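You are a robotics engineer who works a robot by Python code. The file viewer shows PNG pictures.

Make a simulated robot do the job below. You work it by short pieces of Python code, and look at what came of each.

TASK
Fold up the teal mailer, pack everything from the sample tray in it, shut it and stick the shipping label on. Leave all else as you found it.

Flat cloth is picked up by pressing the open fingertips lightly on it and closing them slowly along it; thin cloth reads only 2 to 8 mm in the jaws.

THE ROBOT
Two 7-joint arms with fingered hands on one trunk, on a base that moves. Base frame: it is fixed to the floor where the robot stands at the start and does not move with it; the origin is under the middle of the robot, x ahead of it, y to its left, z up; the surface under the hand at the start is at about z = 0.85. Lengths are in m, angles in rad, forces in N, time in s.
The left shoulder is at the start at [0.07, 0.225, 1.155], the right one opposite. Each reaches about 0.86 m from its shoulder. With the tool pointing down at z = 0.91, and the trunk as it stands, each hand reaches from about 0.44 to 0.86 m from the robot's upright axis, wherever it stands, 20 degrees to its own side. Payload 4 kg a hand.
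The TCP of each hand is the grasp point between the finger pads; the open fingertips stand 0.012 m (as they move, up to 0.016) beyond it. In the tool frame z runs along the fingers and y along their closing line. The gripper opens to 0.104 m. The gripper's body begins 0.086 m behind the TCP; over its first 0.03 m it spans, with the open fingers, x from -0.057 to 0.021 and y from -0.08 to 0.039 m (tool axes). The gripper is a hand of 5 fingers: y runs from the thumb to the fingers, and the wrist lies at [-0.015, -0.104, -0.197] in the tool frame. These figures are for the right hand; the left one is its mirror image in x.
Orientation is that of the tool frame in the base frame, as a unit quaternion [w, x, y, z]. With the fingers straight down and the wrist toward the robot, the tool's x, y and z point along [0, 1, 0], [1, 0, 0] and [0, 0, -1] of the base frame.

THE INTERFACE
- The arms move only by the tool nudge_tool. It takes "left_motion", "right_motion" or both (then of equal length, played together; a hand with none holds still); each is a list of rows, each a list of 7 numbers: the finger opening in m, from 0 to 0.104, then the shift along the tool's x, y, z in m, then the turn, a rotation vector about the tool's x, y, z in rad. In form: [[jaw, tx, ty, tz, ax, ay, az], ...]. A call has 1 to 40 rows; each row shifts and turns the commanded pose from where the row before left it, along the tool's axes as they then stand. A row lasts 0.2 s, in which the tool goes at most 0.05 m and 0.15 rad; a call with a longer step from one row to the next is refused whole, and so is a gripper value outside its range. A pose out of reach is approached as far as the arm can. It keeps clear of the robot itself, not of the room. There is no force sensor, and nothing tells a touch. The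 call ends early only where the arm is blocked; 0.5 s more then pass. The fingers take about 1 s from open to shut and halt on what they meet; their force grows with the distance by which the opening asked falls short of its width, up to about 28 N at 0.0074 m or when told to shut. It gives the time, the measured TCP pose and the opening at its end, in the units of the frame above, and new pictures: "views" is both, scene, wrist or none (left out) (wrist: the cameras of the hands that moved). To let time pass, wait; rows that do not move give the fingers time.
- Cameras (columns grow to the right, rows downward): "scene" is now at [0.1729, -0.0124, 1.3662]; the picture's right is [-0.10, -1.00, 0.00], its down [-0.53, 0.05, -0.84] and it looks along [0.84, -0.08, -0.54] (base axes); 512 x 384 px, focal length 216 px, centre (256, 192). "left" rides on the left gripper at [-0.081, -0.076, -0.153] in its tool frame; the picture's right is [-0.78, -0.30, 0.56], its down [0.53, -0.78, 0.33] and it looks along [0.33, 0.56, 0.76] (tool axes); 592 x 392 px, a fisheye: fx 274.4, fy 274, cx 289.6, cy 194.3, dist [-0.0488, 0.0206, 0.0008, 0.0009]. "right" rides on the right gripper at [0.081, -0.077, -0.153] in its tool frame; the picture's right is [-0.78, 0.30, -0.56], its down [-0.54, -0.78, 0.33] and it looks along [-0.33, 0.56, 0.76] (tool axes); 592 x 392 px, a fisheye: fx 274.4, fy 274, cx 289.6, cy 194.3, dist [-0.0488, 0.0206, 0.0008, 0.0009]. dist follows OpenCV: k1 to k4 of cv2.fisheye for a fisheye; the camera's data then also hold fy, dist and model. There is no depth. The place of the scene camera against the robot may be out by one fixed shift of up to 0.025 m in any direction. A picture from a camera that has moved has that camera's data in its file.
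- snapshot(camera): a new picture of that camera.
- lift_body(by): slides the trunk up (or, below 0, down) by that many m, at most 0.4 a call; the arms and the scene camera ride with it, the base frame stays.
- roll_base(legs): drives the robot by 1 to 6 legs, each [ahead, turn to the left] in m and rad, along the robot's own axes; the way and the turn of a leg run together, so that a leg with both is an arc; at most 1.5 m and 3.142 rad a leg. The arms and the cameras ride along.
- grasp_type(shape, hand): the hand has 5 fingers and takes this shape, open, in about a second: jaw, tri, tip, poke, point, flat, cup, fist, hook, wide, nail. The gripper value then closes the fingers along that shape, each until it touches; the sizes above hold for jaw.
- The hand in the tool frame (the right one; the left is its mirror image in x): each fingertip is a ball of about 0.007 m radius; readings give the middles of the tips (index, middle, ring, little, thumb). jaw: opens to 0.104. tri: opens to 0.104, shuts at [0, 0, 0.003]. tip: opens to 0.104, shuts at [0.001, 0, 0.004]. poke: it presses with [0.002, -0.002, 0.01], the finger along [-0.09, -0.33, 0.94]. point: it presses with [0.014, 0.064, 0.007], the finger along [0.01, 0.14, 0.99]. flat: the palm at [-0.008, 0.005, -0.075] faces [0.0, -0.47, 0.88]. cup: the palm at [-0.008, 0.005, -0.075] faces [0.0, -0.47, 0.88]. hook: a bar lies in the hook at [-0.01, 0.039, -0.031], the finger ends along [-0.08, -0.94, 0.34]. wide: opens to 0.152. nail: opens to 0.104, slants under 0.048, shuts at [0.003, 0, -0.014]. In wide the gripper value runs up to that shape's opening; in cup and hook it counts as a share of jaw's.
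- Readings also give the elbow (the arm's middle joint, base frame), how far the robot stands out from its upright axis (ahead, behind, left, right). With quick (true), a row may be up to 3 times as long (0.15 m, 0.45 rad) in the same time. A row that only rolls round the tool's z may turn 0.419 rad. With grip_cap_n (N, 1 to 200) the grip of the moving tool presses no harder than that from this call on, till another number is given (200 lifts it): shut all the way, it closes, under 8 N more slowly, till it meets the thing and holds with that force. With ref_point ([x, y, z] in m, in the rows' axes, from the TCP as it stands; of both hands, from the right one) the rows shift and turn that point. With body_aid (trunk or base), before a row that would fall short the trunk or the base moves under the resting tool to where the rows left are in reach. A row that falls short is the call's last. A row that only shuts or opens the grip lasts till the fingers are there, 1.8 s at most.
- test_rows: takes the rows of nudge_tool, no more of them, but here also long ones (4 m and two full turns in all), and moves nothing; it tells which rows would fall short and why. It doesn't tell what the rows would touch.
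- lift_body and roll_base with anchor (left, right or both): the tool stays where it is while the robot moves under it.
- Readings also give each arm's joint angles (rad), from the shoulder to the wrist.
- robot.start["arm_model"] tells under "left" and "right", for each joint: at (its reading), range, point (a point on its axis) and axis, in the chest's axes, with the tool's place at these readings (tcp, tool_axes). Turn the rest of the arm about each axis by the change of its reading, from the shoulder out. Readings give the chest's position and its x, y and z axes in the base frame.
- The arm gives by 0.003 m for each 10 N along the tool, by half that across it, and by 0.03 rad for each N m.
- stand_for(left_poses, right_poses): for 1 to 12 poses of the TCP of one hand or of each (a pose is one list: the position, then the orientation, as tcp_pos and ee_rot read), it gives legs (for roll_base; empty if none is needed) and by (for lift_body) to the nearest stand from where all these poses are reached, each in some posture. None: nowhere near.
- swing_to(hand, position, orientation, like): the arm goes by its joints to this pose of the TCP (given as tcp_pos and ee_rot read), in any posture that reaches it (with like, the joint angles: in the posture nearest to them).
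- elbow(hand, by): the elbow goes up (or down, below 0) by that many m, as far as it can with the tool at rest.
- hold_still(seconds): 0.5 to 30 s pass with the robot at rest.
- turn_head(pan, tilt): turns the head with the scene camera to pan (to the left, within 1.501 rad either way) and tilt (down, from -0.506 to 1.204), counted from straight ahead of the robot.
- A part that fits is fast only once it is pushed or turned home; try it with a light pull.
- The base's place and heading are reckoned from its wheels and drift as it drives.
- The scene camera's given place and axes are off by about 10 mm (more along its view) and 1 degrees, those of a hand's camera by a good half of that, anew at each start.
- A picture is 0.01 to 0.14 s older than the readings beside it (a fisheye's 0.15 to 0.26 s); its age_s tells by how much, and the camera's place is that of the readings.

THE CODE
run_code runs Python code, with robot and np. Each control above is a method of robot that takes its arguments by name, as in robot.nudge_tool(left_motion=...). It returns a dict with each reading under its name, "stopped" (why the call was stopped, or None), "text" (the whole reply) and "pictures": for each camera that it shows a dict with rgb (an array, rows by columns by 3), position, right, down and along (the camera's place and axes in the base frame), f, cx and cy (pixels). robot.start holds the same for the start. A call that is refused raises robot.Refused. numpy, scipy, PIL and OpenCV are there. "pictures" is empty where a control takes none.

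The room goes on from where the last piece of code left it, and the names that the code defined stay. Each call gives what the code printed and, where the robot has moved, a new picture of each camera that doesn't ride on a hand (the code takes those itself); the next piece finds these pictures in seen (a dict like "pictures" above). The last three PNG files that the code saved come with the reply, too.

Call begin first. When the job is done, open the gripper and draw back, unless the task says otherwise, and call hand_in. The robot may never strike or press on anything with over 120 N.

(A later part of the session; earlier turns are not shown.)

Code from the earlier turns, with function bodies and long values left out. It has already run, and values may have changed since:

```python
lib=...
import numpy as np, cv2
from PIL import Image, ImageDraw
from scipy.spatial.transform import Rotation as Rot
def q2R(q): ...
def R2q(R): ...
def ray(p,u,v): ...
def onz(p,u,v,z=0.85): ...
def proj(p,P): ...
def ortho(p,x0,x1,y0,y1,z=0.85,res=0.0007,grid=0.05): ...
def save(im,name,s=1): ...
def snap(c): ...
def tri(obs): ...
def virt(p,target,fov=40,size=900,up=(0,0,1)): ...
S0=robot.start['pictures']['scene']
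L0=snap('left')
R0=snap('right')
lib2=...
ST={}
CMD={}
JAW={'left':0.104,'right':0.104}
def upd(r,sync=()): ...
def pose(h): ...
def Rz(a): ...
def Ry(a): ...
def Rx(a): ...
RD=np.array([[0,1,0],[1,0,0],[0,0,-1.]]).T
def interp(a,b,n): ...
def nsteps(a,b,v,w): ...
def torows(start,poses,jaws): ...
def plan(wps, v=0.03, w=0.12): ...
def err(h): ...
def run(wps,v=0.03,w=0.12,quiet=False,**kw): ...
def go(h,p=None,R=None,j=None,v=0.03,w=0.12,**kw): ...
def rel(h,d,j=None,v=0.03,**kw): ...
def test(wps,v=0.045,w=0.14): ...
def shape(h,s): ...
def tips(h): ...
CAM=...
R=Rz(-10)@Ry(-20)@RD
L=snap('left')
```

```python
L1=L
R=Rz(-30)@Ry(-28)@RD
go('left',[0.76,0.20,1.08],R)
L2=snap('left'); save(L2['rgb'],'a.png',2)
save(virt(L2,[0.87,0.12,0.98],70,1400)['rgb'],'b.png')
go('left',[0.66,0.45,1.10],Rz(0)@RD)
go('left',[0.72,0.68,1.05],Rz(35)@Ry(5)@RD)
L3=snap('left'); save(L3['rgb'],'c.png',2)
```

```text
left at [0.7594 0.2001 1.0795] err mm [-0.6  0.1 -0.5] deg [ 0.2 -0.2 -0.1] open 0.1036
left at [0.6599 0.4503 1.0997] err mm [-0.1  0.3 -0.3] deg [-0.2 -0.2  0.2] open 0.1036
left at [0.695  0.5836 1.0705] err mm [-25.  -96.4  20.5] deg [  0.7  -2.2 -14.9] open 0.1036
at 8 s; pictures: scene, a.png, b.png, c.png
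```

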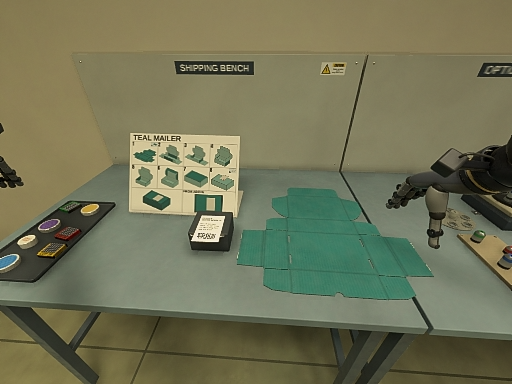

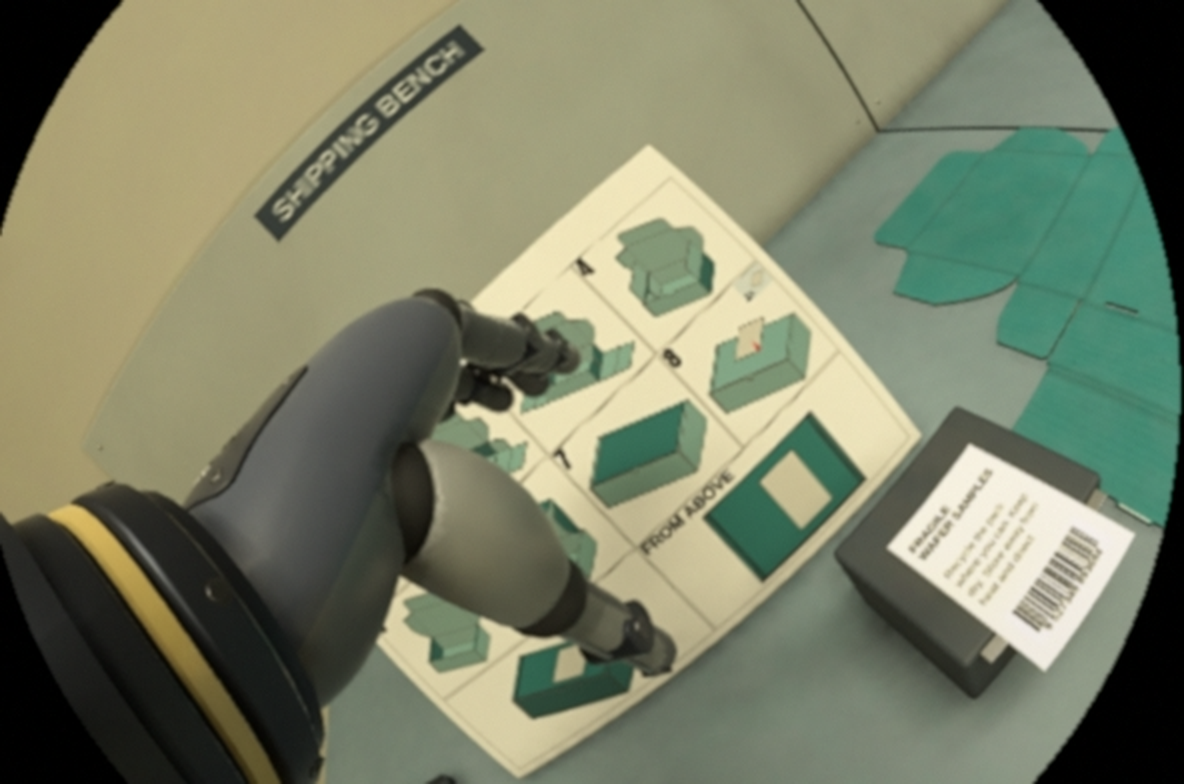

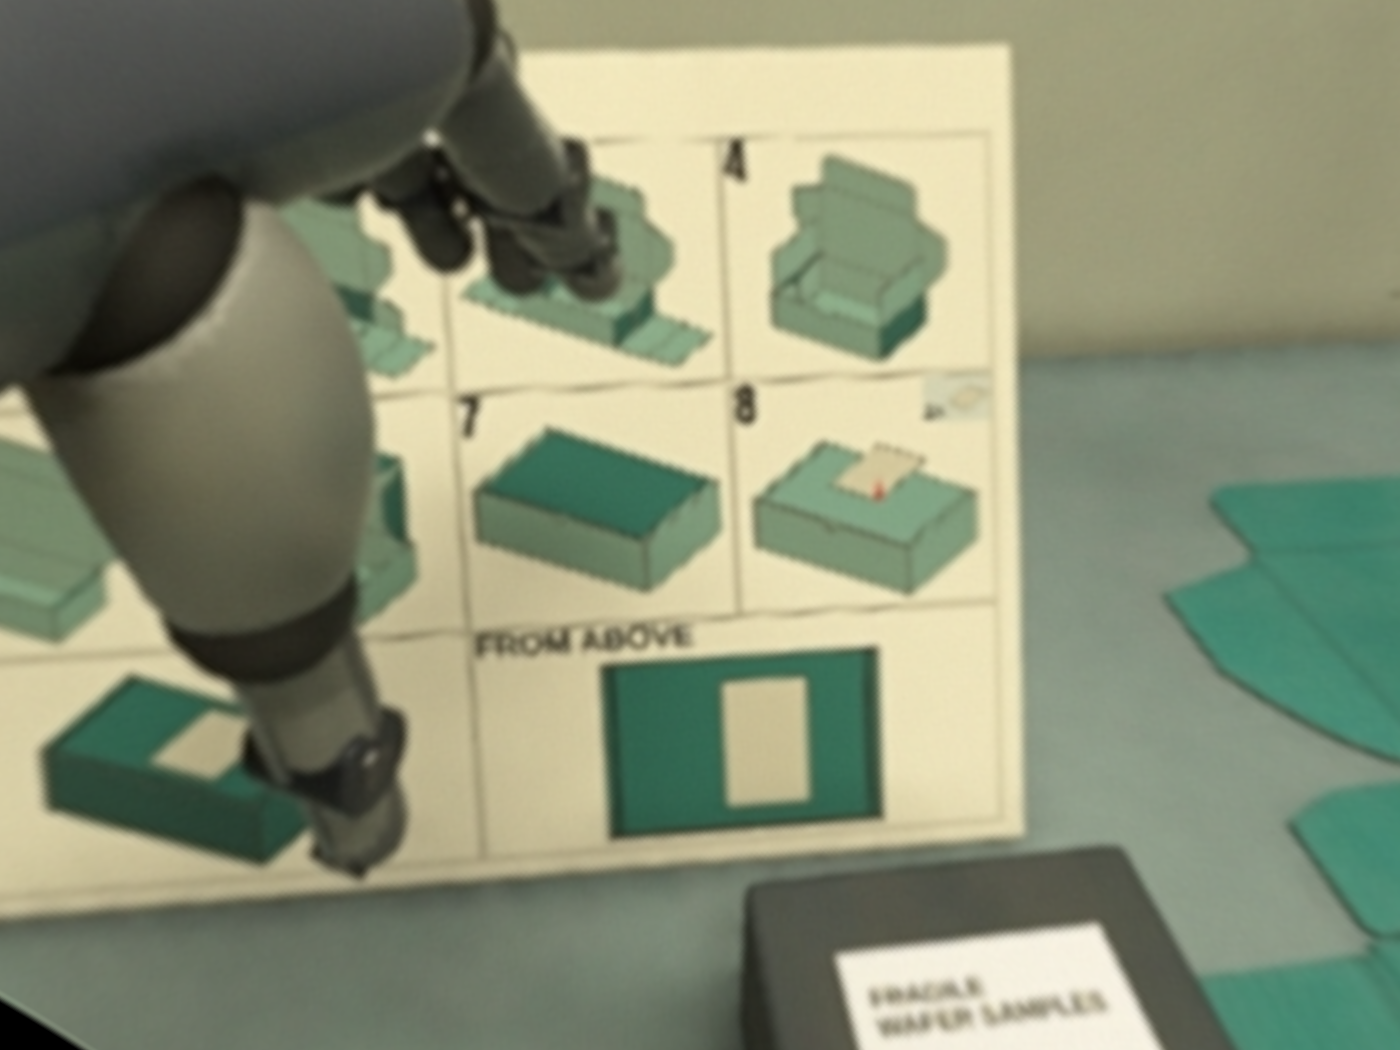

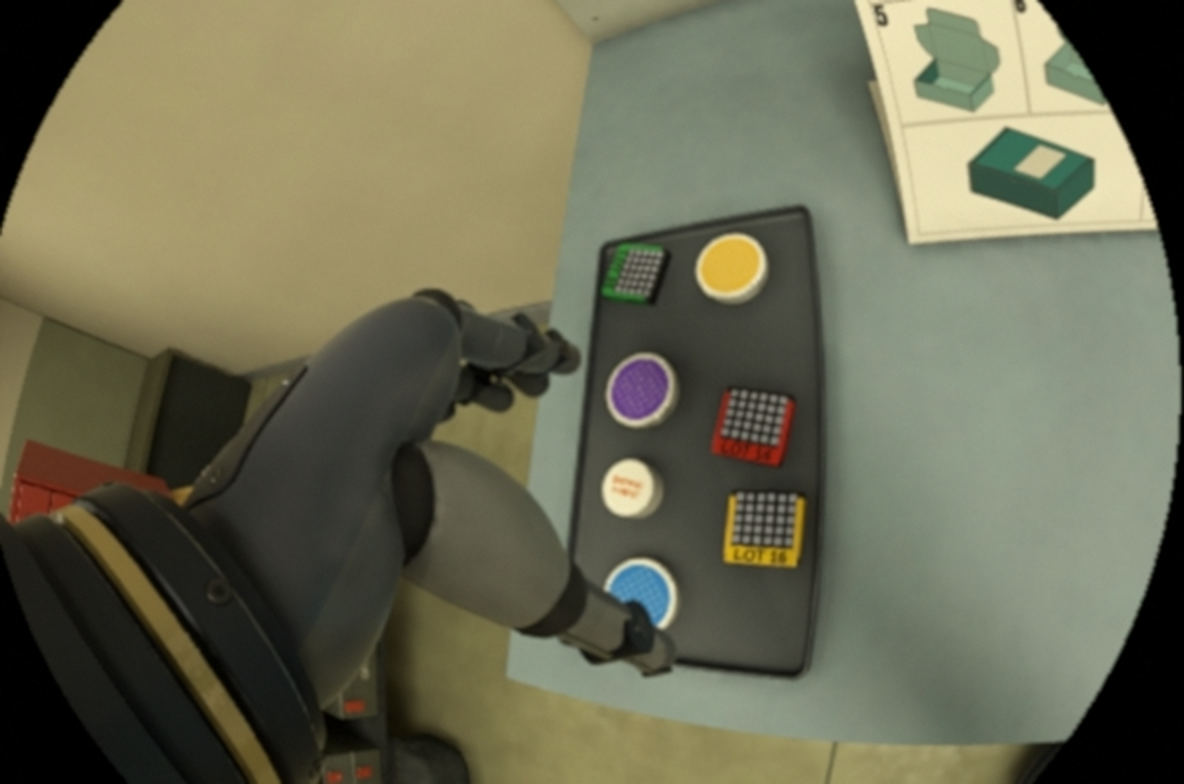

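```python
CMD['left']=pose('left')
lib3=r'''
LAST={}
def run(wps,v=0.03,w=0.12,quiet=False,**kw):
    P,J=plan(wps,v,w); hs=list(P); N=len(P[hs[0]]); ok=True
    for i in range(0,N,40):
        a={h+'_motion':torows(CMD[h],P[h][i:i+40],J[h][i:i+40]) for h in hs}
        r=upd(robot.nudge_tool(**a,**kw)); LAST['r']=r
        for h in hs: CMD[h]=P[h][i:i+40][-1]; JAW[h]=J[h][i:i+40][-1]
        extra=[l for l in r['text'].split('\n') if not l.startswith(('t:','left_','right_','trunk travel','robot x','stands out','chest','head pan'))]
        if extra: print('NOTE',extra)
        if r['stopped'] or any('short' in l or 'reach' in l for l in extra):
            print('STOPPED',r['stopped']); 
            for h in hs: print(h,'err',*err(h)); CMD[h]=pose(h)
            ok=False; break
    if not quiet:
        for h in hs:
            e=err(h); print(h,'at',pose(h)[0],'err mm',np.round(e[0]*1000,1),'deg',np.round(e[1],1),'open',ST[h+'_opening'])
    if not ok: raise RuntimeError('stopped')
    return r
'''
open('lib3.py','w').write(lib3); exec(lib3)
r=go('left',[0.52,0.28,1.12],RD)
print(r['text'])
r=upd(robot.turn_head(pan=-0.3,tilt=1.2)); save(r['pictures']['scene']['rgb'],'a.png',2)
r=upd(robot.turn_head(pan=-1.2,tilt=0.6)); save(r['pictures']['scene']['rgb'],'b.png',2)
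r=upd(robot.turn_head(pan=1.2,tilt=0.6)); save(r['pictures']['scene']['rgb'],'c.png',2)
r=upd(robot.turn_head(pan=0,tilt=0.8))
```

```text
NOTE ["left joints allow a turn about the tool's z of: [2.793, -2.443]"]
left at [0.5195 0.2793 1.1204] err mm [-0.5 -0.7  0.4] deg [0.2 0.2 0.5] open 0.1036
t: 11.6
left_tcp_pos: [0.5195, 0.2793, 1.1204]
left_ee_rot: [-0.003, 0.704, 0.71, 0.0]
left_opening: 0.1036
left_shape: jaw
left_fingertips: [[-0.0058, 0.0583, 0.0034], [0.0113, 0.059, 0.0039], [0.0273, 0.0602, 0.0004], [0.0429, 0.0573, -0.0196], [0.0005, -0.06, 0.0021]]
left_joint angles: [1.328, 0.946, -0.695, 1.969, 1.157, -1.834, 0.752]
left_elbow: [0.2723, 0.4858, 1.1212]
right_tcp_pos: [0.4776, -0.3423, 1.0844]
right_ee_rot: [0.0, 0.707, 0.708, -0.001]
right_opening: 0.1035
right_shape: jaw
right_fingertips: [[0.0064, 0.0583, 0.0031], [-0.0106, 0.0587, 0.0047], [-0.0279, 0.0585, 0.0013], [-0.0426, 0.057, -0.0189], [-0.0002, -0.0592, 0.0015]]
right_joint angles: [-0.099, 2.077, 0.244, 2.098, 1.641, -0.911, 0.754]
right_elbow: [0.1074, -0.5119, 1.3172]
left joints allow a turn about the tool's z of: [2.793, -2.443]
trunk travel left (down, up): [-0.65, 0.29]
robot x, y, heading: [0.0024, -0.0011, 0.001]
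stands out: [0.596, 0.27, 0.566, 0.592]
chest position: [0.0006, -0.0005, 1.1546]
chest axes: [[1.0, 0.0, 0.0], [0.0, 1.0, 0.0004], [0.0, -0.0004, 1.0]]
head pan, tilt: [-0.099, 0.565]
at 19 s; pictures: scene, a.png, b.png, c.png
```

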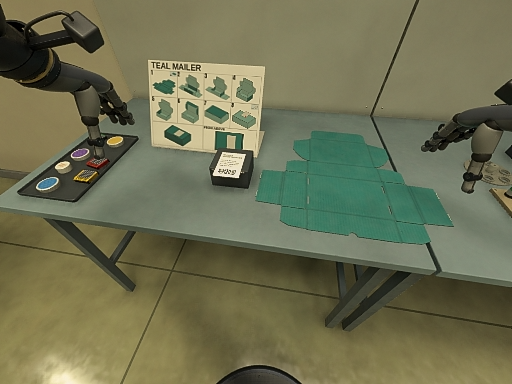

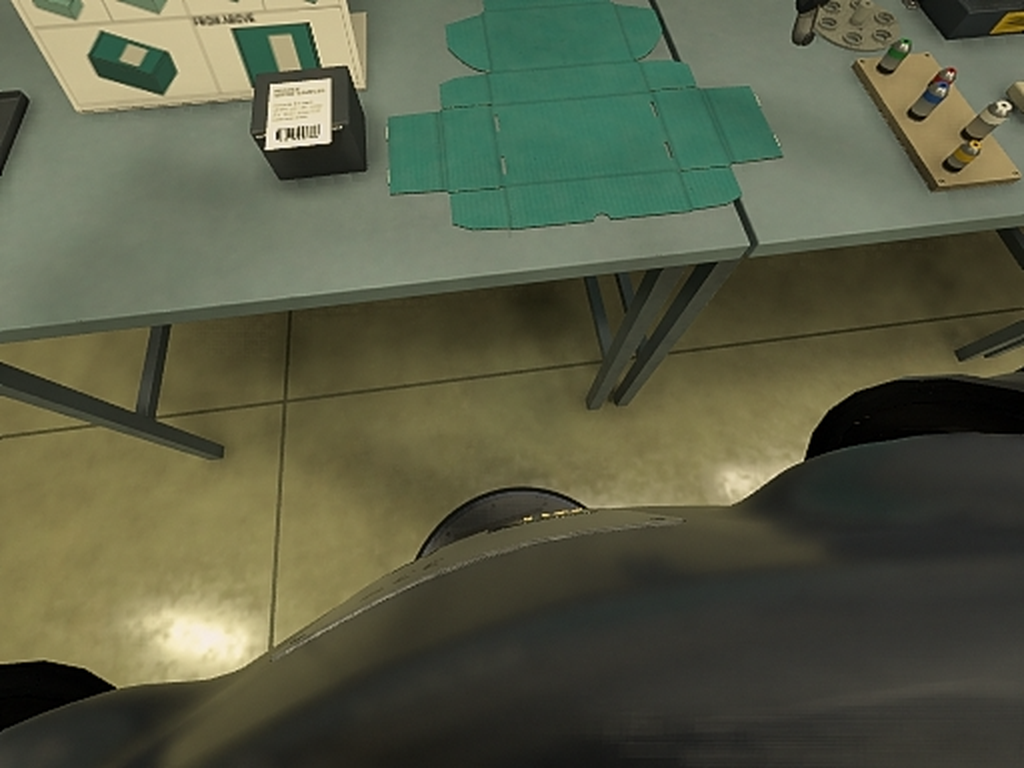

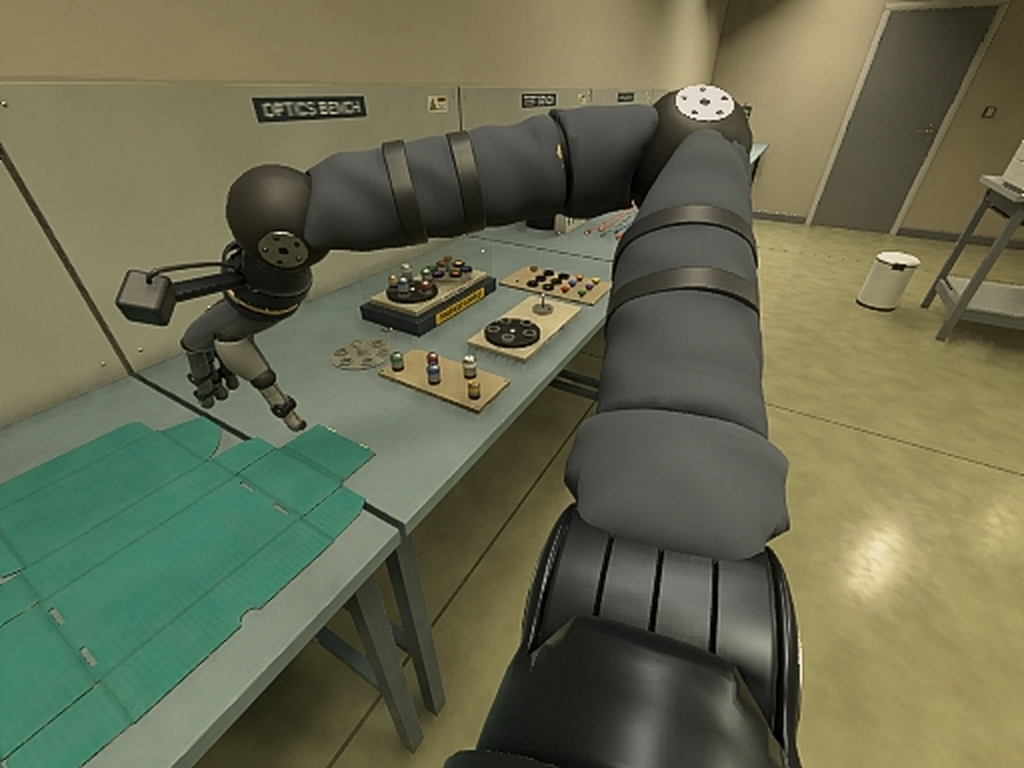

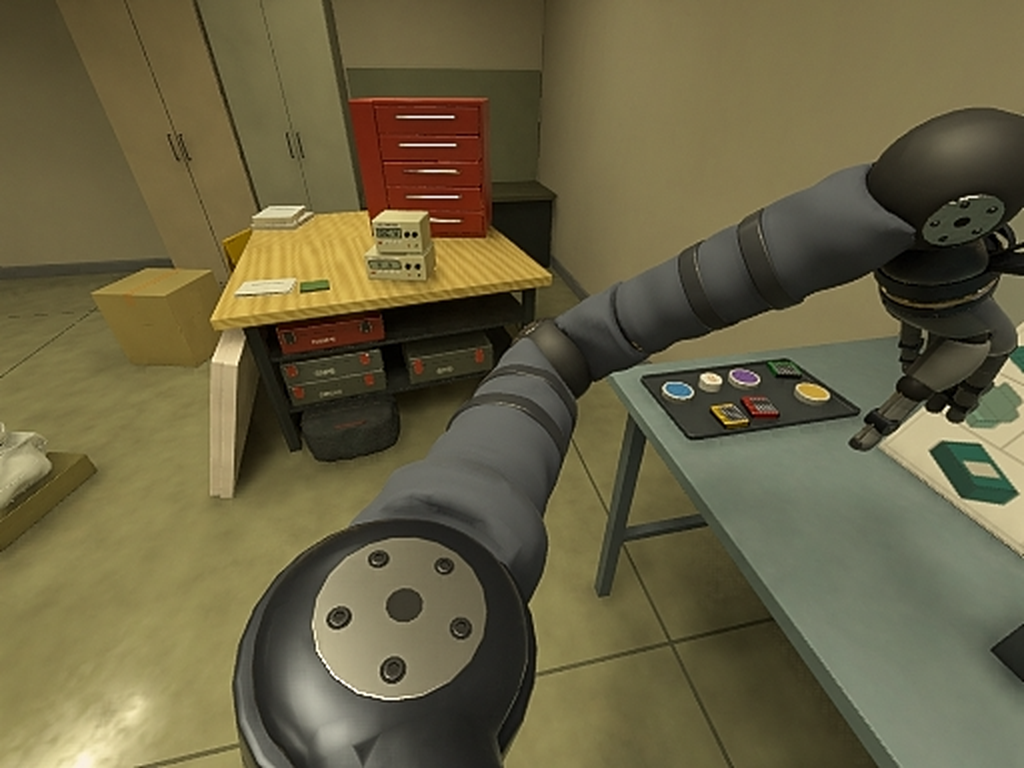

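```python
go('right',[0.50,-0.28,1.12],RD)
a=np.arctan2(-0.15,0.23)
r=upd(robot.roll_base(legs=[[-0.3,0],[0,a],[0.275,0],[0,np.radians(-8.8)-a],[0.11,0]]),('left','right'))
print(r['text'])
S=r['pictures']['scene']
save(ortho(S,0.35,1.15,-0.75,0.35,res=0.001),'a.png')
```

```text
NOTE ["right joints allow a turn about the tool's z of: [1.745, -2.618]"]
right at [ 0.4999 -0.2826  1.1193] err mm [-0.1 -2.6 -0.7] deg [-0.1  0.1  0.1] open 0.1035
t: 28.0
left_tcp_pos: [0.5915, 0.0337, 1.1212]
left_ee_rot: [0.0, 0.755, 0.655, -0.003]
left_opening: 0.1036
left_shape: jaw
left_fingertips: [[-0.0058, 0.0583, 0.0034], [0.0113, 0.059, 0.0039], [0.0273, 0.0602, 0.0004], [0.0429, 0.0573, -0.0196], [0.0005, -0.06, 0.0021]]
left_joint angles: [1.323, 0.948, -0.689, 1.967, 1.159, -1.827, 0.754]
left_elbow: [0.3782, 0.2743, 1.1185]
right_tcp_pos: [0.4892, -0.517, 1.12]
right_ee_rot: [0.0, 0.758, 0.653, 0.0]
right_opening: 0.1035
right_shape: jaw
right_fingertips: [[0.0064, 0.0583, 0.0031], [-0.0106, 0.0587, 0.0047], [-0.0279, 0.0585, 0.0013], [-0.0426, 0.057, -0.0189], [-0.0002, -0.0592, 0.0015]]
right_joint angles: [-0.244, 2.292, 0.438, 2.035, 1.761, -0.881, 0.864]
right_elbow: [0.1081, -0.6475, 1.3688]
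trunk travel left (down, up): [-0.651, 0.289]
robot x, y, heading: [0.0362, -0.1659, -0.147]
stands out: [0.595, 0.27, 0.566, 0.549]
chest position: [0.0365, -0.1651, 1.1563]
chest axes: [[0.989, -0.1479, 0.0007], [0.1479, 0.989, -0.0001], [-0.0007, 0.0002, 1.0]]
head pan, tilt: [-0.002, 0.801]
at 28 s; pictures: scene, a.png
```

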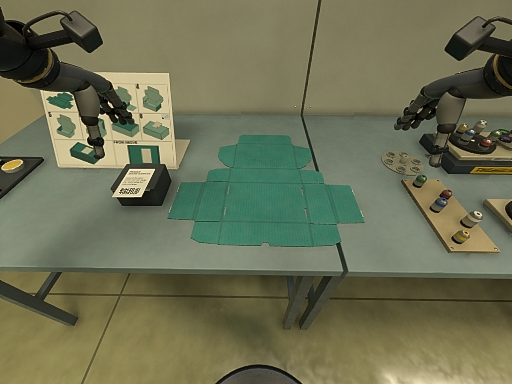

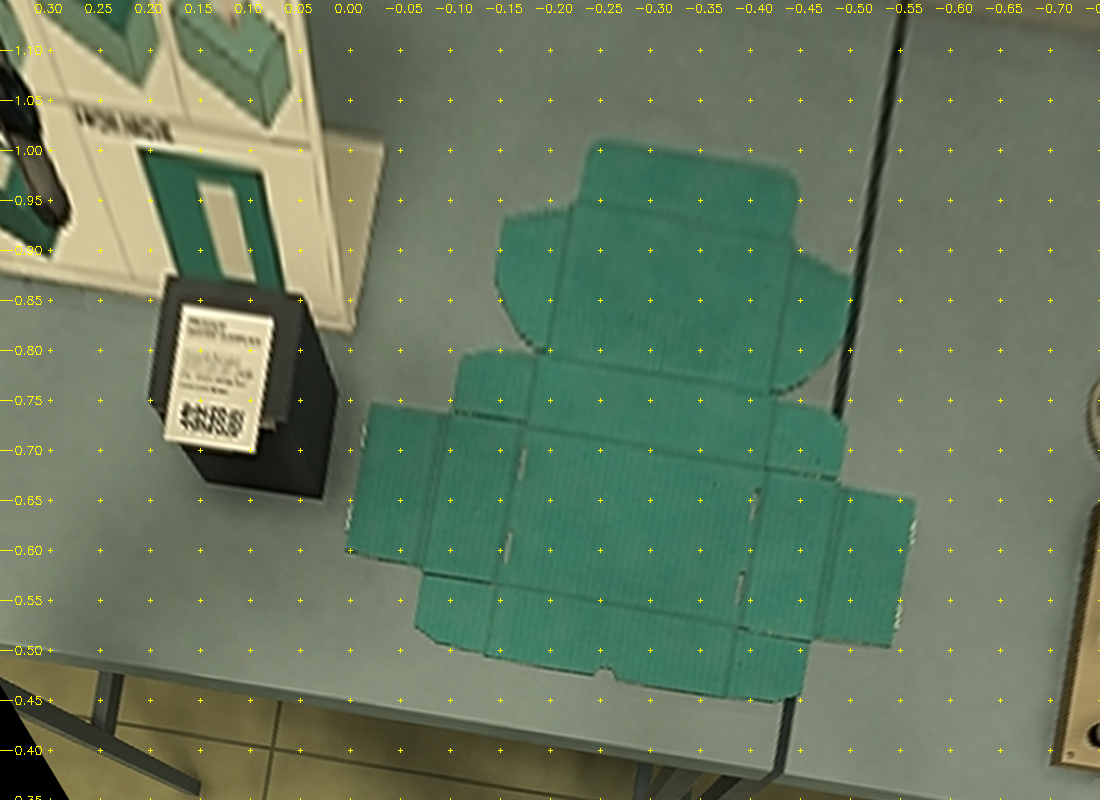

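```python
lib4=r'''
WO=np.array([0.0362,-0.1659,0.]); WR=Rz(-8.8)
def toW(p): return WR.T@(np.array(p,float)-WO)
def toB(p): return WR@np.array(p,float)+WO
def pose(h): return toW(ST[h+'_tcp_pos']),WR.T@q2R(ST[h+'_ee_rot'])
CAL={c:np.zeros(6) for c in('left','right','scene')}
def picW(p,c):
    q=dict(p); q['position']=toW(p['position'])
    for k in('right','down','along'): q[k]=WR.T@np.array(p[k])
    q['cam']=c; q['raw']=(q['position'].copy(),np.array([q['right'],q['down'],q['along']]).T.copy())
    return cal(q)
def cal(q,x=None):
    q=dict(q); x=CAL[q['cam']] if x is None else x
    p0,R0=q['raw']; U,_,Vt=np.linalg.svd(R0); R0=U@Vt
    R=R0@Rot.from_rotvec(x[3:6]).as_matrix()
    q['position']=p0+R0@x[:3]; q['right'],q['down'],q['along']=R.T
    return q
def snap(c):
    r=robot.snapshot(camera=c); return picW(r['pictures'][c],c)
def swing(h,p,R,like=None):
    kw={} if like is None else {'like':list(like)}
    r=upd(robot.swing_to(hand=h,position=[float(x) for x in toB(p)],orientation=R2q(WR@R),**kw)); CMD[h]=(np.array(p,float),R)
    e=err(h); print(h,'swung',pose(h)[0],np.round(e[0]*1000,1),np.round(e[1],1),r['stopped']); return r
def head(pan,tilt):
    r=upd(robot.turn_head(pan=pan,tilt=tilt)); return picW(r['pictures']['scene'],'scene')
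def elb(h): return toW(ST[h+'_elbow'])
'''
open('lib4.py','w').write(lib4); exec(lib4)
for h in('left','right'): CMD[h]=pose(h); print(CMD[h])
VIEWS=[]
VIEWS.append(snap('scene'))
for pl,pr,al,tl in [([0.55,0.20,1.08],[0.55,-0.22,1.08],0,0),([0.66,0.14,1.0],[0.66,-0.16,1.0],-20,0),([0.62,0.13,0.98],[0.62,-0.15,0.98],-5,15),([0.74,0.10,1.02],[0.74,-0.12,1.02],-10,-10)]:
    run({'left':[(pl,Rz(al)@Ry(tl)@RD)],'right':[(pr,Rz(-al)@Ry(tl)@RD)]})
    robot.hold_still(seconds=0.5)
    VIEWS+= [snap('left'),snap('right')]
save(np.vstack([np.hstack([VIEWS[1+2*i]['rgb'],VIEWS[2+2*i]['rgb']]) for i in range(4)]),'a.png')
save(np.hstack([ortho(VIEWS[i],0.45,1.05,-0.35,0.35,res=0.001) for i in (1,2)]),'b.png')
```

```text
(array([0.5182, 0.2822, 1.1212]), array([[-0.012 ,  0.9999, -0.0039],
       [ 0.9999,  0.012 , -0.0046],
       [-0.0045, -0.0039, -1.    ]]))
(array([ 0.5014, -0.2777,  1.12  ]), array([[-0.005,  1.   ,  0.   ],
       [ 1.   ,  0.005,  0.   ],
       [ 0.   ,  0.   , -1.   ]]))
NOTE ["left joints allow a turn about the tool's z of: [3.142, -2.443]", "right joints allow a turn about the tool's z of: [1.222, -2.269]"]
left at [0.55   0.2009 1.0794] err mm [ 0.   0.9 -0.6] deg [-0.2 -0.   0.4] open 0.1036
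right at [ 0.5501 -0.2211  1.0784] err mm [ 0.1 -1.1 -1.6] deg [0.  0.  0.3] open 0.1035
NOTE ["left joints allow a turn about the tool's z of: [1.396, -2.269]", "right joints allow a turn about the tool's z of: [0.349, -0.524]"]
left at [0.6598 0.1395 0.999 ] err mm [-0.2 -0.5 -1. ] deg [ 0.3 -0.   0.1] open 0.1036
right at [ 0.6606 -0.1601  0.9999] err mm [ 0.6 -0.1 -0.1] deg [-0.2  0.1 -0.2] open 0.1035
NOTE ['right hand out of reach, approached as far as the arm can: row 3 (row 3: joint 1, 2 at its end (1 is at the shoulder); short by 0.011 m and 0.087 rad)', "left joints allow a turn about the tool's z of: [1.571, -1.745]", "right joints allow a turn about the tool's z of: [0.0, -0.524]"]
STOPPED None
left err [0.0108 0.0033 0.0035] [-0.6034 -3.7297 -3.5898]
right err [ 0.0202 -0.0067  0.0096] [ 1.7893 -7.2973  7.5191]
left at [0.6308 0.1333 0.9835] err mm [0. 0. 0.] deg [0. 0. 0.] open 0.1036
right at [ 0.6402 -0.1567  0.9896] err mm [0. 0. 0.] deg [0. 0. 0.] open 0.1035
Traceback (most recent call last):
  File "code8", line 34, in <module>
    run({'left':[(pl,Rz(al)@Ry(tl)@RD)],'right':[(pr,Rz(-al)@Ry(tl)@RD)]})
    ~~~^^^^^^^^^^^^^^^^^^^^^^^^^^^^^^^^^^^^^^^^^^^^^^^^^^^^^^^^^^^^^^^^^^^
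RuntimeError: stopped
at 33 s; pictures: scene
```

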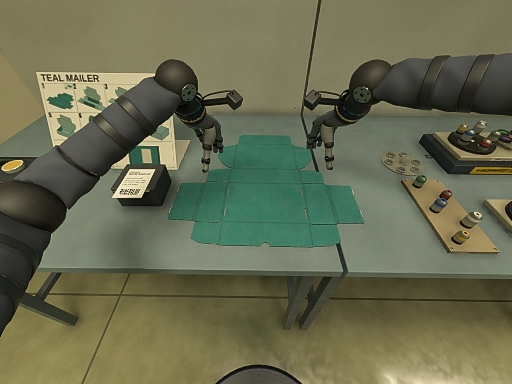

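```python
lib5=r'''
from scipy.optimize import least_squares
AM=robot.start['arm_model']
def chest():
    return toW(ST['chest position']), WR.T@np.array(ST['chest axes']).T
def fk(h,q,ch=None,allp=False):
    m=AM[h]; R=np.eye(3); t=np.zeros(3); pts=[]
    for i in range(7):
        a=np.array(m['axis'][i]); a=a/np.linalg.norm(a); c=np.array(m['point'][i])
        pts.append(R@c+t)
        Ri=Rot.from_rotvec(a*(q[i]-m['at'][i])).as_matrix()
        t=t+R@(c-Ri@c); R=R@Ri
    p=R@np.array(m['tcp'])+t; Rt=R@np.array(m['tool_axes']).T
    cp,cR=chest() if ch is None else ch
    if allp: return cp+cR@p,cR@Rt,cp+np.array(pts)@cR.T
    return cp+cR@p,cR@Rt
def ik(h,p,R,q0=None,ch=None,wm=0.02):
    rg=np.array(AM[h]['range']); lo,hi=rg[:,0]+0.03,rg[:,1]-0.03; mid=rg.mean(1); half=(hi-lo)/2
    q0=np.clip(ST[h+'_joint angles'] if q0 is None else q0,lo+1e-3,hi-1e-3); ch=chest() if ch is None else ch
    def f(q):
        a,B=fk(h,q,ch); return np.r_[(a-p)*10,Rot.from_matrix(B@R.T).as_rotvec()*2,wm*((q-mid)/half)**3]
    s=least_squares(f,q0,bounds=(lo,hi),max_nfev=60); e=s.fun
    return s.x,np.linalg.norm(e[:3])/10,np.linalg.norm(e[3:6])/2,np.min(np.minimum(s.x-rg[:,0],rg[:,1]-s.x))
'''
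open('lib5.py','w').write(lib5); exec(lib5)
for h in('left','right'):
    print(ST[h+'_joint angles'],fk(h,ST[h+'_joint angles'])[0],pose(h)[0],elb(h))
    print(ik(h,*pose(h)))
print(chest())
r=upd(robot.elbow(hand='right',by=-0.25),('right',)); print(ST['right_joint angles'],elb('right'))
```

```text
[1.3, 0.469, -1.012, 1.447, 0.976, -1.599, 0.637] [0.631  0.1333 0.9838] [0.6308 0.1333 0.9835] [0.3616 0.3635 1.0861]
(array([ 1.6208,  0.5583, -1.5254,  1.4489,  1.2993, -1.3142,  0.7665]), np.float64(1.3116197323553145e-06), np.float64(2.1425142916841084e-05), np.float64(0.6928890910528156))
[-1.159, 2.56, 1.059, 1.485, 1.618, -0.915, 0.707] [ 0.6406 -0.1562  0.9903] [ 0.6402 -0.1567  0.9896] [ 0.3398 -0.3881  1.2617]
(array([-1.1219,  2.5356,  1.01  ,  1.5313,  1.6227, -0.8594,  0.7217]), np.float64(0.00625848780113881), np.float64(0.02869120990548849), np.float64(0.03000000000000025))
(array([0.0013, 0.0006, 1.1574]), array([[ 1.    , -0.0051,  0.0001],
       [ 0.0051,  1.    , -0.0003],
       [-0.0001,  0.0003,  1.    ]]))
[-1.159, 2.56, 1.059, 1.485, 1.62, -0.915, 0.705] [ 0.3387 -0.3859  1.2619]
at 33 s; pictures: scene
```

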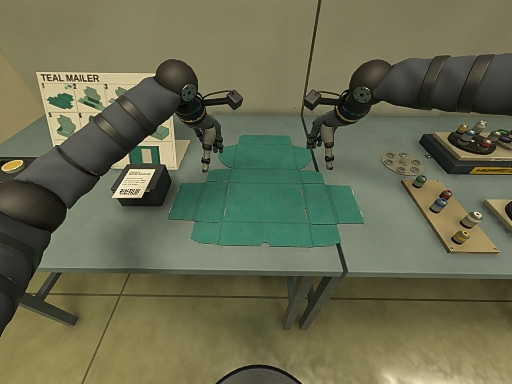

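```python
print(fk('right',ST['left_joint angles']),pose('left'))
run({'left':[([0.58,0.22,1.12],RD)],'right':[([0.58,-0.24,1.12],RD)]})
q,*e=ik('right',np.array([0.58,-0.22,1.12]),RD,q0=ST['left_joint angles']); print(q,e)
swing('right',[0.58,-0.22,1.12],RD,like=[float(x) for x in q])
print(ST['right_joint angles'],elb('right'))
```

```text
(array([ 0.6323, -0.1252,  0.9842]), array([[-0.1607,  0.9679, -0.193 ],
       [ 0.987 ,  0.1577, -0.0309],
       [ 0.0005, -0.1955, -0.9807]])) (array([0.631 , 0.1334, 0.9836]), array([[ 0.1495,  0.9698, -0.1929],
       [ 0.9888, -0.1471,  0.0264],
       [-0.0028, -0.1947, -0.9809]]))
NOTE ["left joints allow a turn about the tool's z of: [2.094, -2.269]", "right joints allow a turn about the tool's z of: [1.047, -1.92]"]
left at [0.5816 0.2201 1.1206] err mm [1.6 0.1 0.6] deg [0. 0. 0.] open 0.1036
right at [ 0.5789 -0.239   1.1215] err mm [-1.1  1.   1.5] deg [ 0.1 -0.2  0.2] open 0.1035
[ 1.9308  0.8826 -1.5428  1.7775  1.3499 -1.4225  0.9135] [np.float64(2.5851391833648293e-06), np.float64(3.016147516621962e-05), np.float64(0.5846498067464969)]
right swung [ 0.5794 -0.2203  1.1194] [-0.6 -0.3 -0.6] [-0.1  0.1 -0.1] None
[1.857, 0.881, -1.452, 1.778, 1.311, -1.466, 0.902] [ 0.2884 -0.4635  1.2251]
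at 42 s; pictures: scene
```

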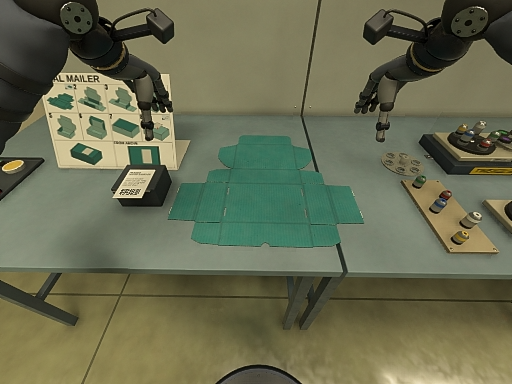

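```python
lib3=lib3.replace("if not l.startswith((","if 'joints allow' not in l and not l.startswith(("); open('lib3.py','w').write(lib3); exec(lib3)
for pl,pr,al,tl in [([0.62,0.13,0.98],[0.62,-0.15,0.98],-5,12),([0.74,0.11,1.02],[0.74,-0.13,1.02],-10,-10),([0.56,0.12,0.96],[0.56,-0.14,0.96],-15,-30)]:
    run({'left':[(pl,Rz(al)@Ry(tl)@RD)],'right':[(pr,Rz(-al)@Ry(tl)@RD)]})
    robot.hold_still(seconds=0.5)
    VIEWS+= [snap('left'),snap('right'),]
print(len(VIEWS))
save(np.vstack([np.hstack([VIEWS[1+2*i]['rgb'],VIEWS[2+2*i]['rgb']]) for i in range(1,5)]),'a.png')
save(np.hstack([ortho(VIEWS[i],0.45,1.05,-0.35,0.35,res=0.001) for i in (1,2)]),'b.png')
```

```text
left at [0.6213 0.1315 0.9806] err mm [1.3 1.5 0.6] deg [-0.   0.1 -0.3] open 0.1036
right at [ 0.6195 -0.1496  0.9806] err mm [-0.5  0.4  0.6] deg [ 0.2  0.1 -0.4] open 0.1035
left at [0.7408 0.1093 1.0219] err mm [ 0.8 -0.7  1.9] deg [-0.2  0.1 -0. ] open 0.1036
right at [ 0.7402 -0.1311  1.0191] err mm [ 0.2 -1.1 -0.9] deg [-0.2  0.4  0.2] open 0.1035
left at [0.56   0.1201 0.9609] err mm [0.  0.1 0.9] deg [-0.2  0.   0.1] open 0.1036
right at [ 0.5597 -0.1416  0.9607] err mm [-0.3 -1.6  0.7] deg [ 0.  -0.3 -0.1] open 0.1035
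11
at 49 s; pictures: scene, a.png, b.png
```

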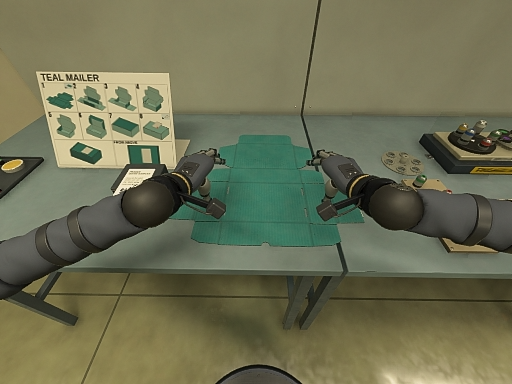

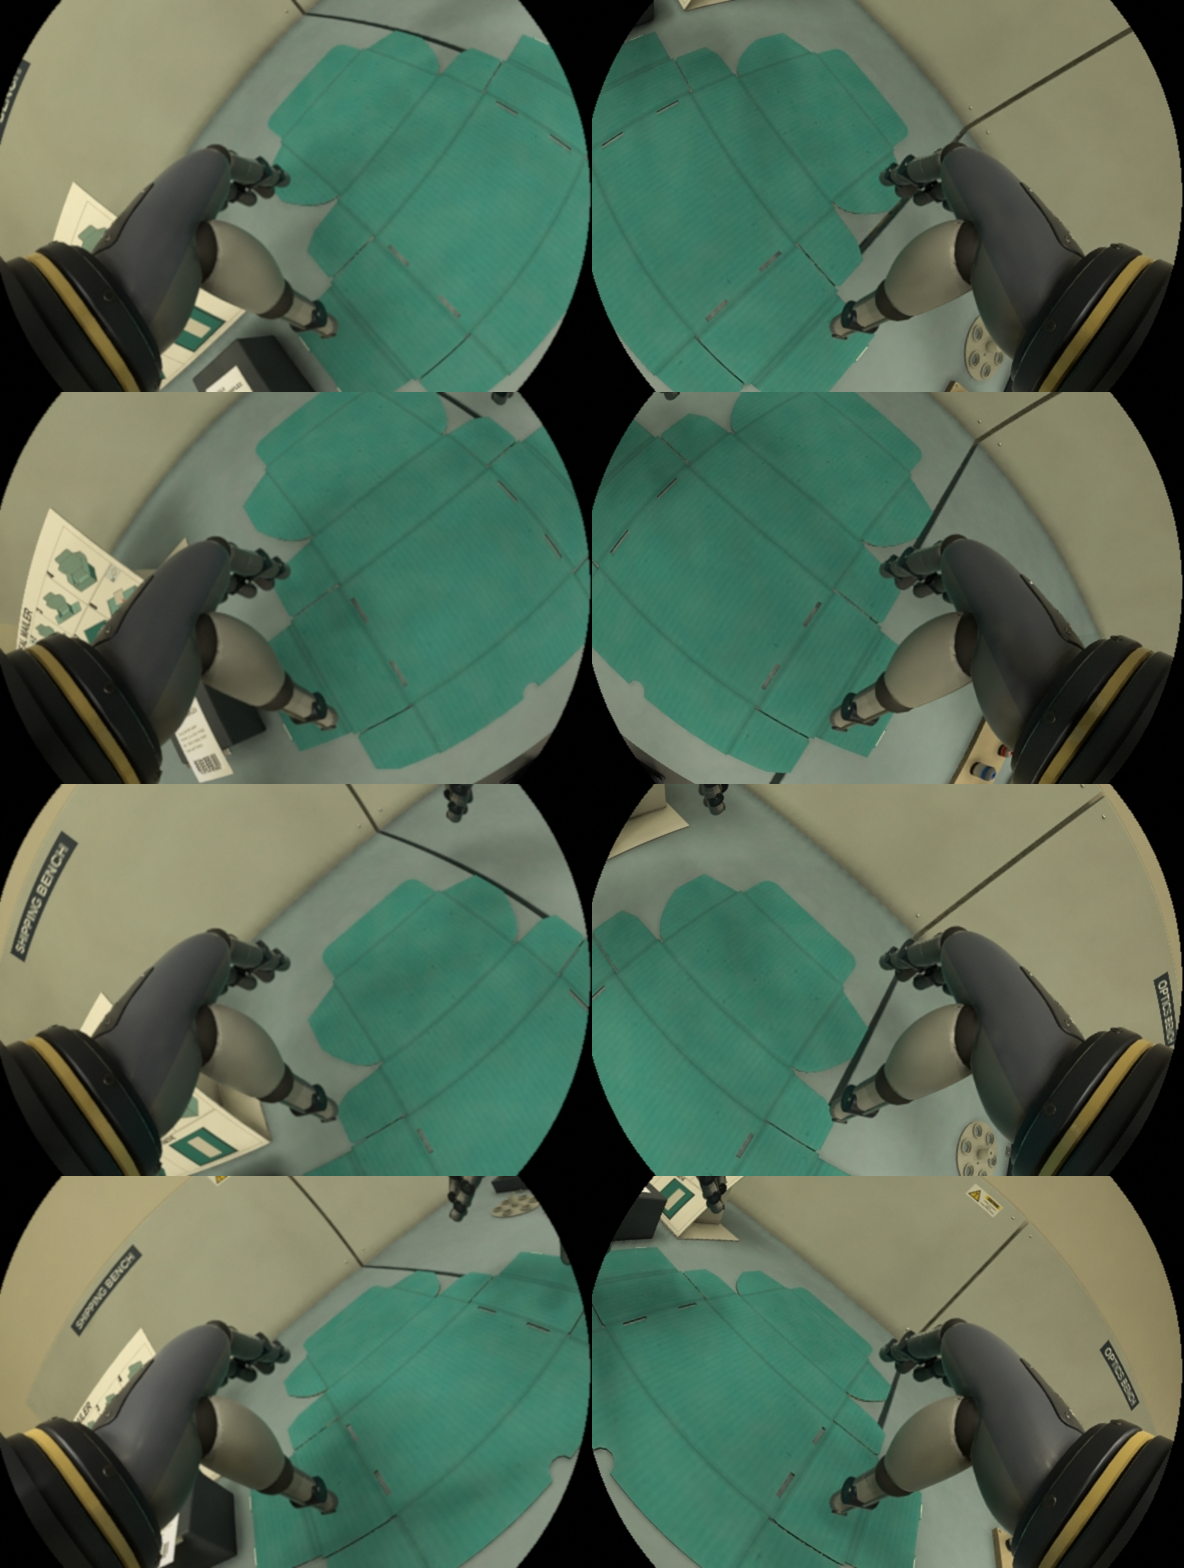

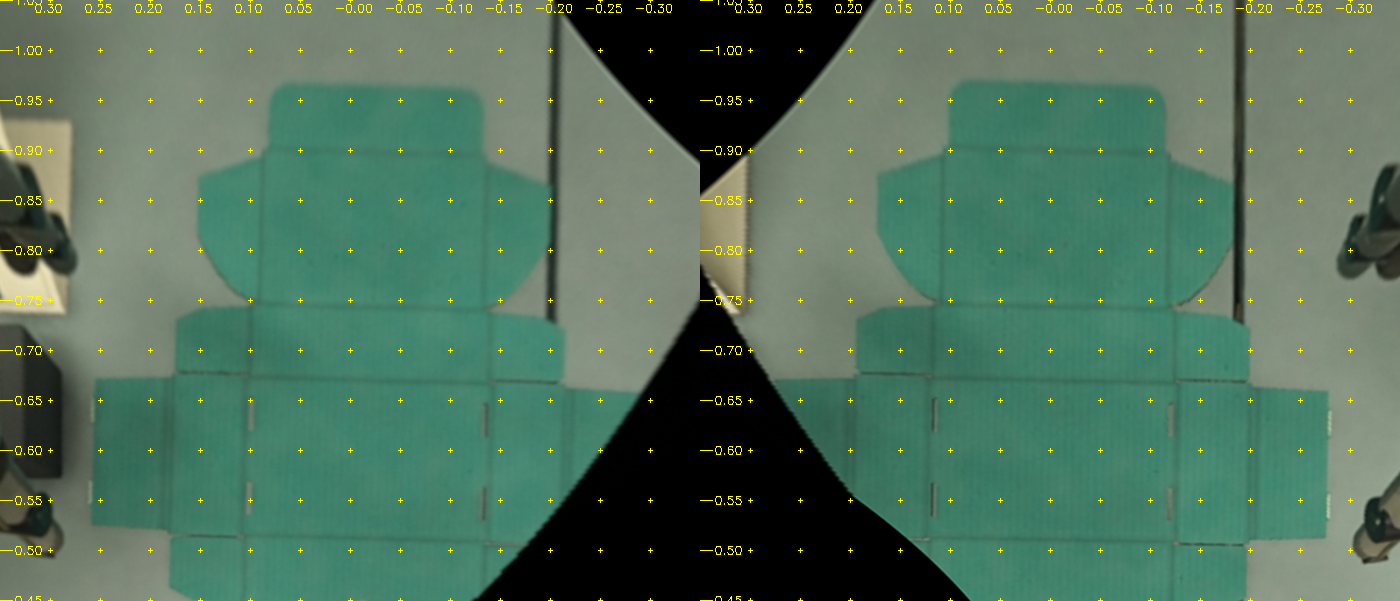

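```python
X0,X1,Y0,Y1,RES=0.40,1.02,-0.34,0.34,0.0005
def hp(im):
    f=im.astype(np.float32); g=np.log(f.mean(2)+5); c=(f[...,0]-f[...,1])/(f.sum(2)+5)*1.0
    return np.dstack([cv2.GaussianBlur(g,(0,0),2)-cv2.GaussianBlur(g,(0,0),12),cv2.GaussianBlur(c,(0,0),2)*2])
feat=[(0.675,0.118),(0.668,-0.128),(0.513,0.119),(0.508,-0.126),(0.748,0.113),(0.742,-0.124),(0.902,0.105),(0.897,-0.119),(0.96,0.092),(0.955,-0.108),(0.878,0.17),(0.868,-0.185),(0.635,0.116),(0.552,0.116),(0.632,-0.121),(0.548,-0.12),(0.675,0.195),(0.664,-0.2),(0.51,-0.2),(0.659,-0.277),(0.513,-0.275),(0.735,0.19),(0.725,-0.195),(0.445,-0.003)]
def match(views,z,ref=2,srch=0.03):
    O=[hp(ortho(v,X0,X1,Y0,Y1,z=z,res=RES,grid=0)) for v in views]
    obs=[];h=36;s=int(srch/RES)
    for j,(x,y) in enumerate(feat):
        r=int(round((X1-x)/RES));c=int(round((Y1-y)/RES)); T=O[ref][r-h:r+h+1,c-h:c+h+1]
        for i,v in enumerate(views):
            r0=max(r-h-s,0);c0=max(c-h-s,0)
            M=cv2.matchTemplate(O[i][r0:r+h+s+1,c0:c+h+s+1],T,cv2.TM_CCOEFF_NORMED)
            a,b=np.unravel_index(M.argmax(),M.shape)
            if M.max()>0.7:
                P=[X1-(r0+a+h)*RES,Y1-(c0+b+h)*RES,z]; uv=proj(v,P)
                H,W=v['rgb'].shape[:2]
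                if 8<uv[0]<W-8 and 8<uv[1]<H-8: obs.append((i,j,uv))
    return obs
def ba(obs,z0):
    def un(x): return {'left':x[0:6],'right':x[6:12],'scene':x[12:18]},x[18],x[19:19+2*len(feat)].reshape(-1,2),x[19+2*len(feat):].reshape(-1,6)
    I=np.array([o[0] for o in obs]);Jx=np.array([o[1] for o in obs]);UV=np.array([o[2] for o in obs])
    def f(x):
        C,z,F,D=un(x); res=[]
        for i,v in enumerate(VIEWS):
            m=I==i
            if m.any():
                q=cal(v,C[v['cam']]+D[i]); res.append((proj(q,np.c_[F[Jx[m]],np.full(m.sum(),z)])-UV[m]).ravel()/0.5)
        pr=np.r_[x[0:3]/0.004,x[3:6]/0.008,x[6:9]/0.004,x[9:12]/0.008,x[12:15]/0.015,x[15:18]/0.015,(F-np.array(feat)).ravel()/0.1,(D/np.array([.0005]*3+[.002]*3)).ravel()]
        return np.r_[np.concatenate(res),pr]
    x0=np.r_[CAL['left'],CAL['right'],CAL['scene'],z0,np.array(feat).ravel(),np.zeros(6*len(VIEWS))]
    s=least_squares(f,x0,loss='soft_l1',x_scale=0.01)
    C,z,F,D=un(s.x); r=s.fun[:2*len(obs)]*0.5
    print(len(obs),'med px',np.median(np.abs(r)),'90%',np.percentile(np.abs(r),90),'z',z); print(C)
    return C,z,F
obs=match(VIEWS,0.853); C,zb,F=ba(obs,0.853)
CAL.update(C); VIEWS=[cal(v) for v in VIEWS]
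feat=[tuple(f) for f in F]
obs=match(VIEWS,zb,srch=0.006); C,zb,F=ba(obs,zb)
CAL.update(C); VIEWS=[cal(v) for v in VIEWS]
print(F)
```

```text
198 med px 0.1383098676007819 90% 0.5117349845821977 z 0.8521987444548937
{'left': array([-0.0042, -0.0024, -0.0013, -0.0054, -0.    , -0.004 ]), 'right': array([ 0.0065, -0.0007,  0.0007, -0.0125,  0.0106, -0.0051]), 'scene': array([-0.0121,  0.0024,  0.0028,  0.0002,  0.0042, -0.0024])}
194 med px 0.13197048732307337 90% 0.4189522889216946 z 0.8520433974610695
{'left': array([-0.0036, -0.0025, -0.0016, -0.0049, -0.0009, -0.0028]), 'right': array([ 0.0064, -0.0001,  0.0009, -0.012 ,  0.0107, -0.0035]), 'scene': array([-0.0115,  0.0027,  0.0033,  0.0006,  0.0037, -0.0013])}
[[ 0.6803  0.1071]
 [ 0.6726 -0.1395]
 [ 0.496   0.1323]
 [ 0.5127 -0.1356]
 [ 0.7535  0.1017]
 [ 0.7473 -0.1359]
 [ 0.9068  0.0923]
 [ 0.9023 -0.1311]
 [ 0.9647  0.0784]
 [ 0.9609 -0.1202]
 [ 0.8824  0.1567]
 [ 0.8775 -0.1959]
 [ 0.6401  0.1056]
 [ 0.5585  0.1061]
 [ 0.6357 -0.1309]
 [ 0.5516 -0.13  ]
 [ 0.681   0.1833]
 [ 0.6686 -0.2109]
 [ 0.5131 -0.2106]
 [ 0.6638 -0.2909]
 [ 0.5163 -0.2868]
 [ 0.7401  0.1764]
 [ 0.7329 -0.2051]
 [ 0.4497 -0.0117]]
at 49 s; pictures: none, as the robot has not moved
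```

```python
def handmask(cam):
    m=np.zeros((392,592),np.uint8)
    poly=np.array([[0,245],[80,235],[140,170],[215,138],[295,160],[298,200],[262,225],[300,275],[345,310],[345,345],[290,340],[205,300],[175,392],[0,392]])
    if cam=='right': poly=poly*[-1,1]+[584,0]; poly[poly[:,0]>=584,0]=592
    cv2.fillPoly(m,[poly.astype(np.int32)],255); 
    U,V=np.meshgrid(np.arange(592),np.arange(392)); m[np.hypot(U-290,V-194)>285]=255
    return m
def fuse(views,x0,x1,y0,y1,z,res):
    acc=0;ws=0
    for v in views:
        if v['cam']=='scene': continue
        im=ortho(v,x0,x1,y0,y1,z=z,res=res,grid=0).astype(float)
        q=dict(v); q['rgb']=255-handmask(v['cam']); m=ortho(q,x0,x1,y0,y1,z=z,res=res,grid=0)/255.
        m=cv2.GaussianBlur(cv2.erode(m.clip(0,1),np.ones((15,15))),(0,0),3)
        X,Y=np.meshgrid(np.arange(x1,x0,-res),np.arange(y1,y0,-res),indexing='ij')
        d=np.sqrt((X-v['position'][0])**2+(Y-v['position'][1])**2+(z-v['position'][2])**2)
        w=m/d**6; acc=acc+im*w[...,None]; ws=ws+w
    return (acc/(ws[...,None]+1e-6)).clip(0,255).astype(np.uint8)
im=fuse(VIEWS,0.36,1.0,-0.34,0.34,zb,0.0005)
save(im,'a.png')
save(ortho(VIEWS[0],0.36,1.0,-0.34,0.40,z=zb,res=0.0007),'b.png')
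```

```text
at 49 s; pictures: a.png, b.png
```

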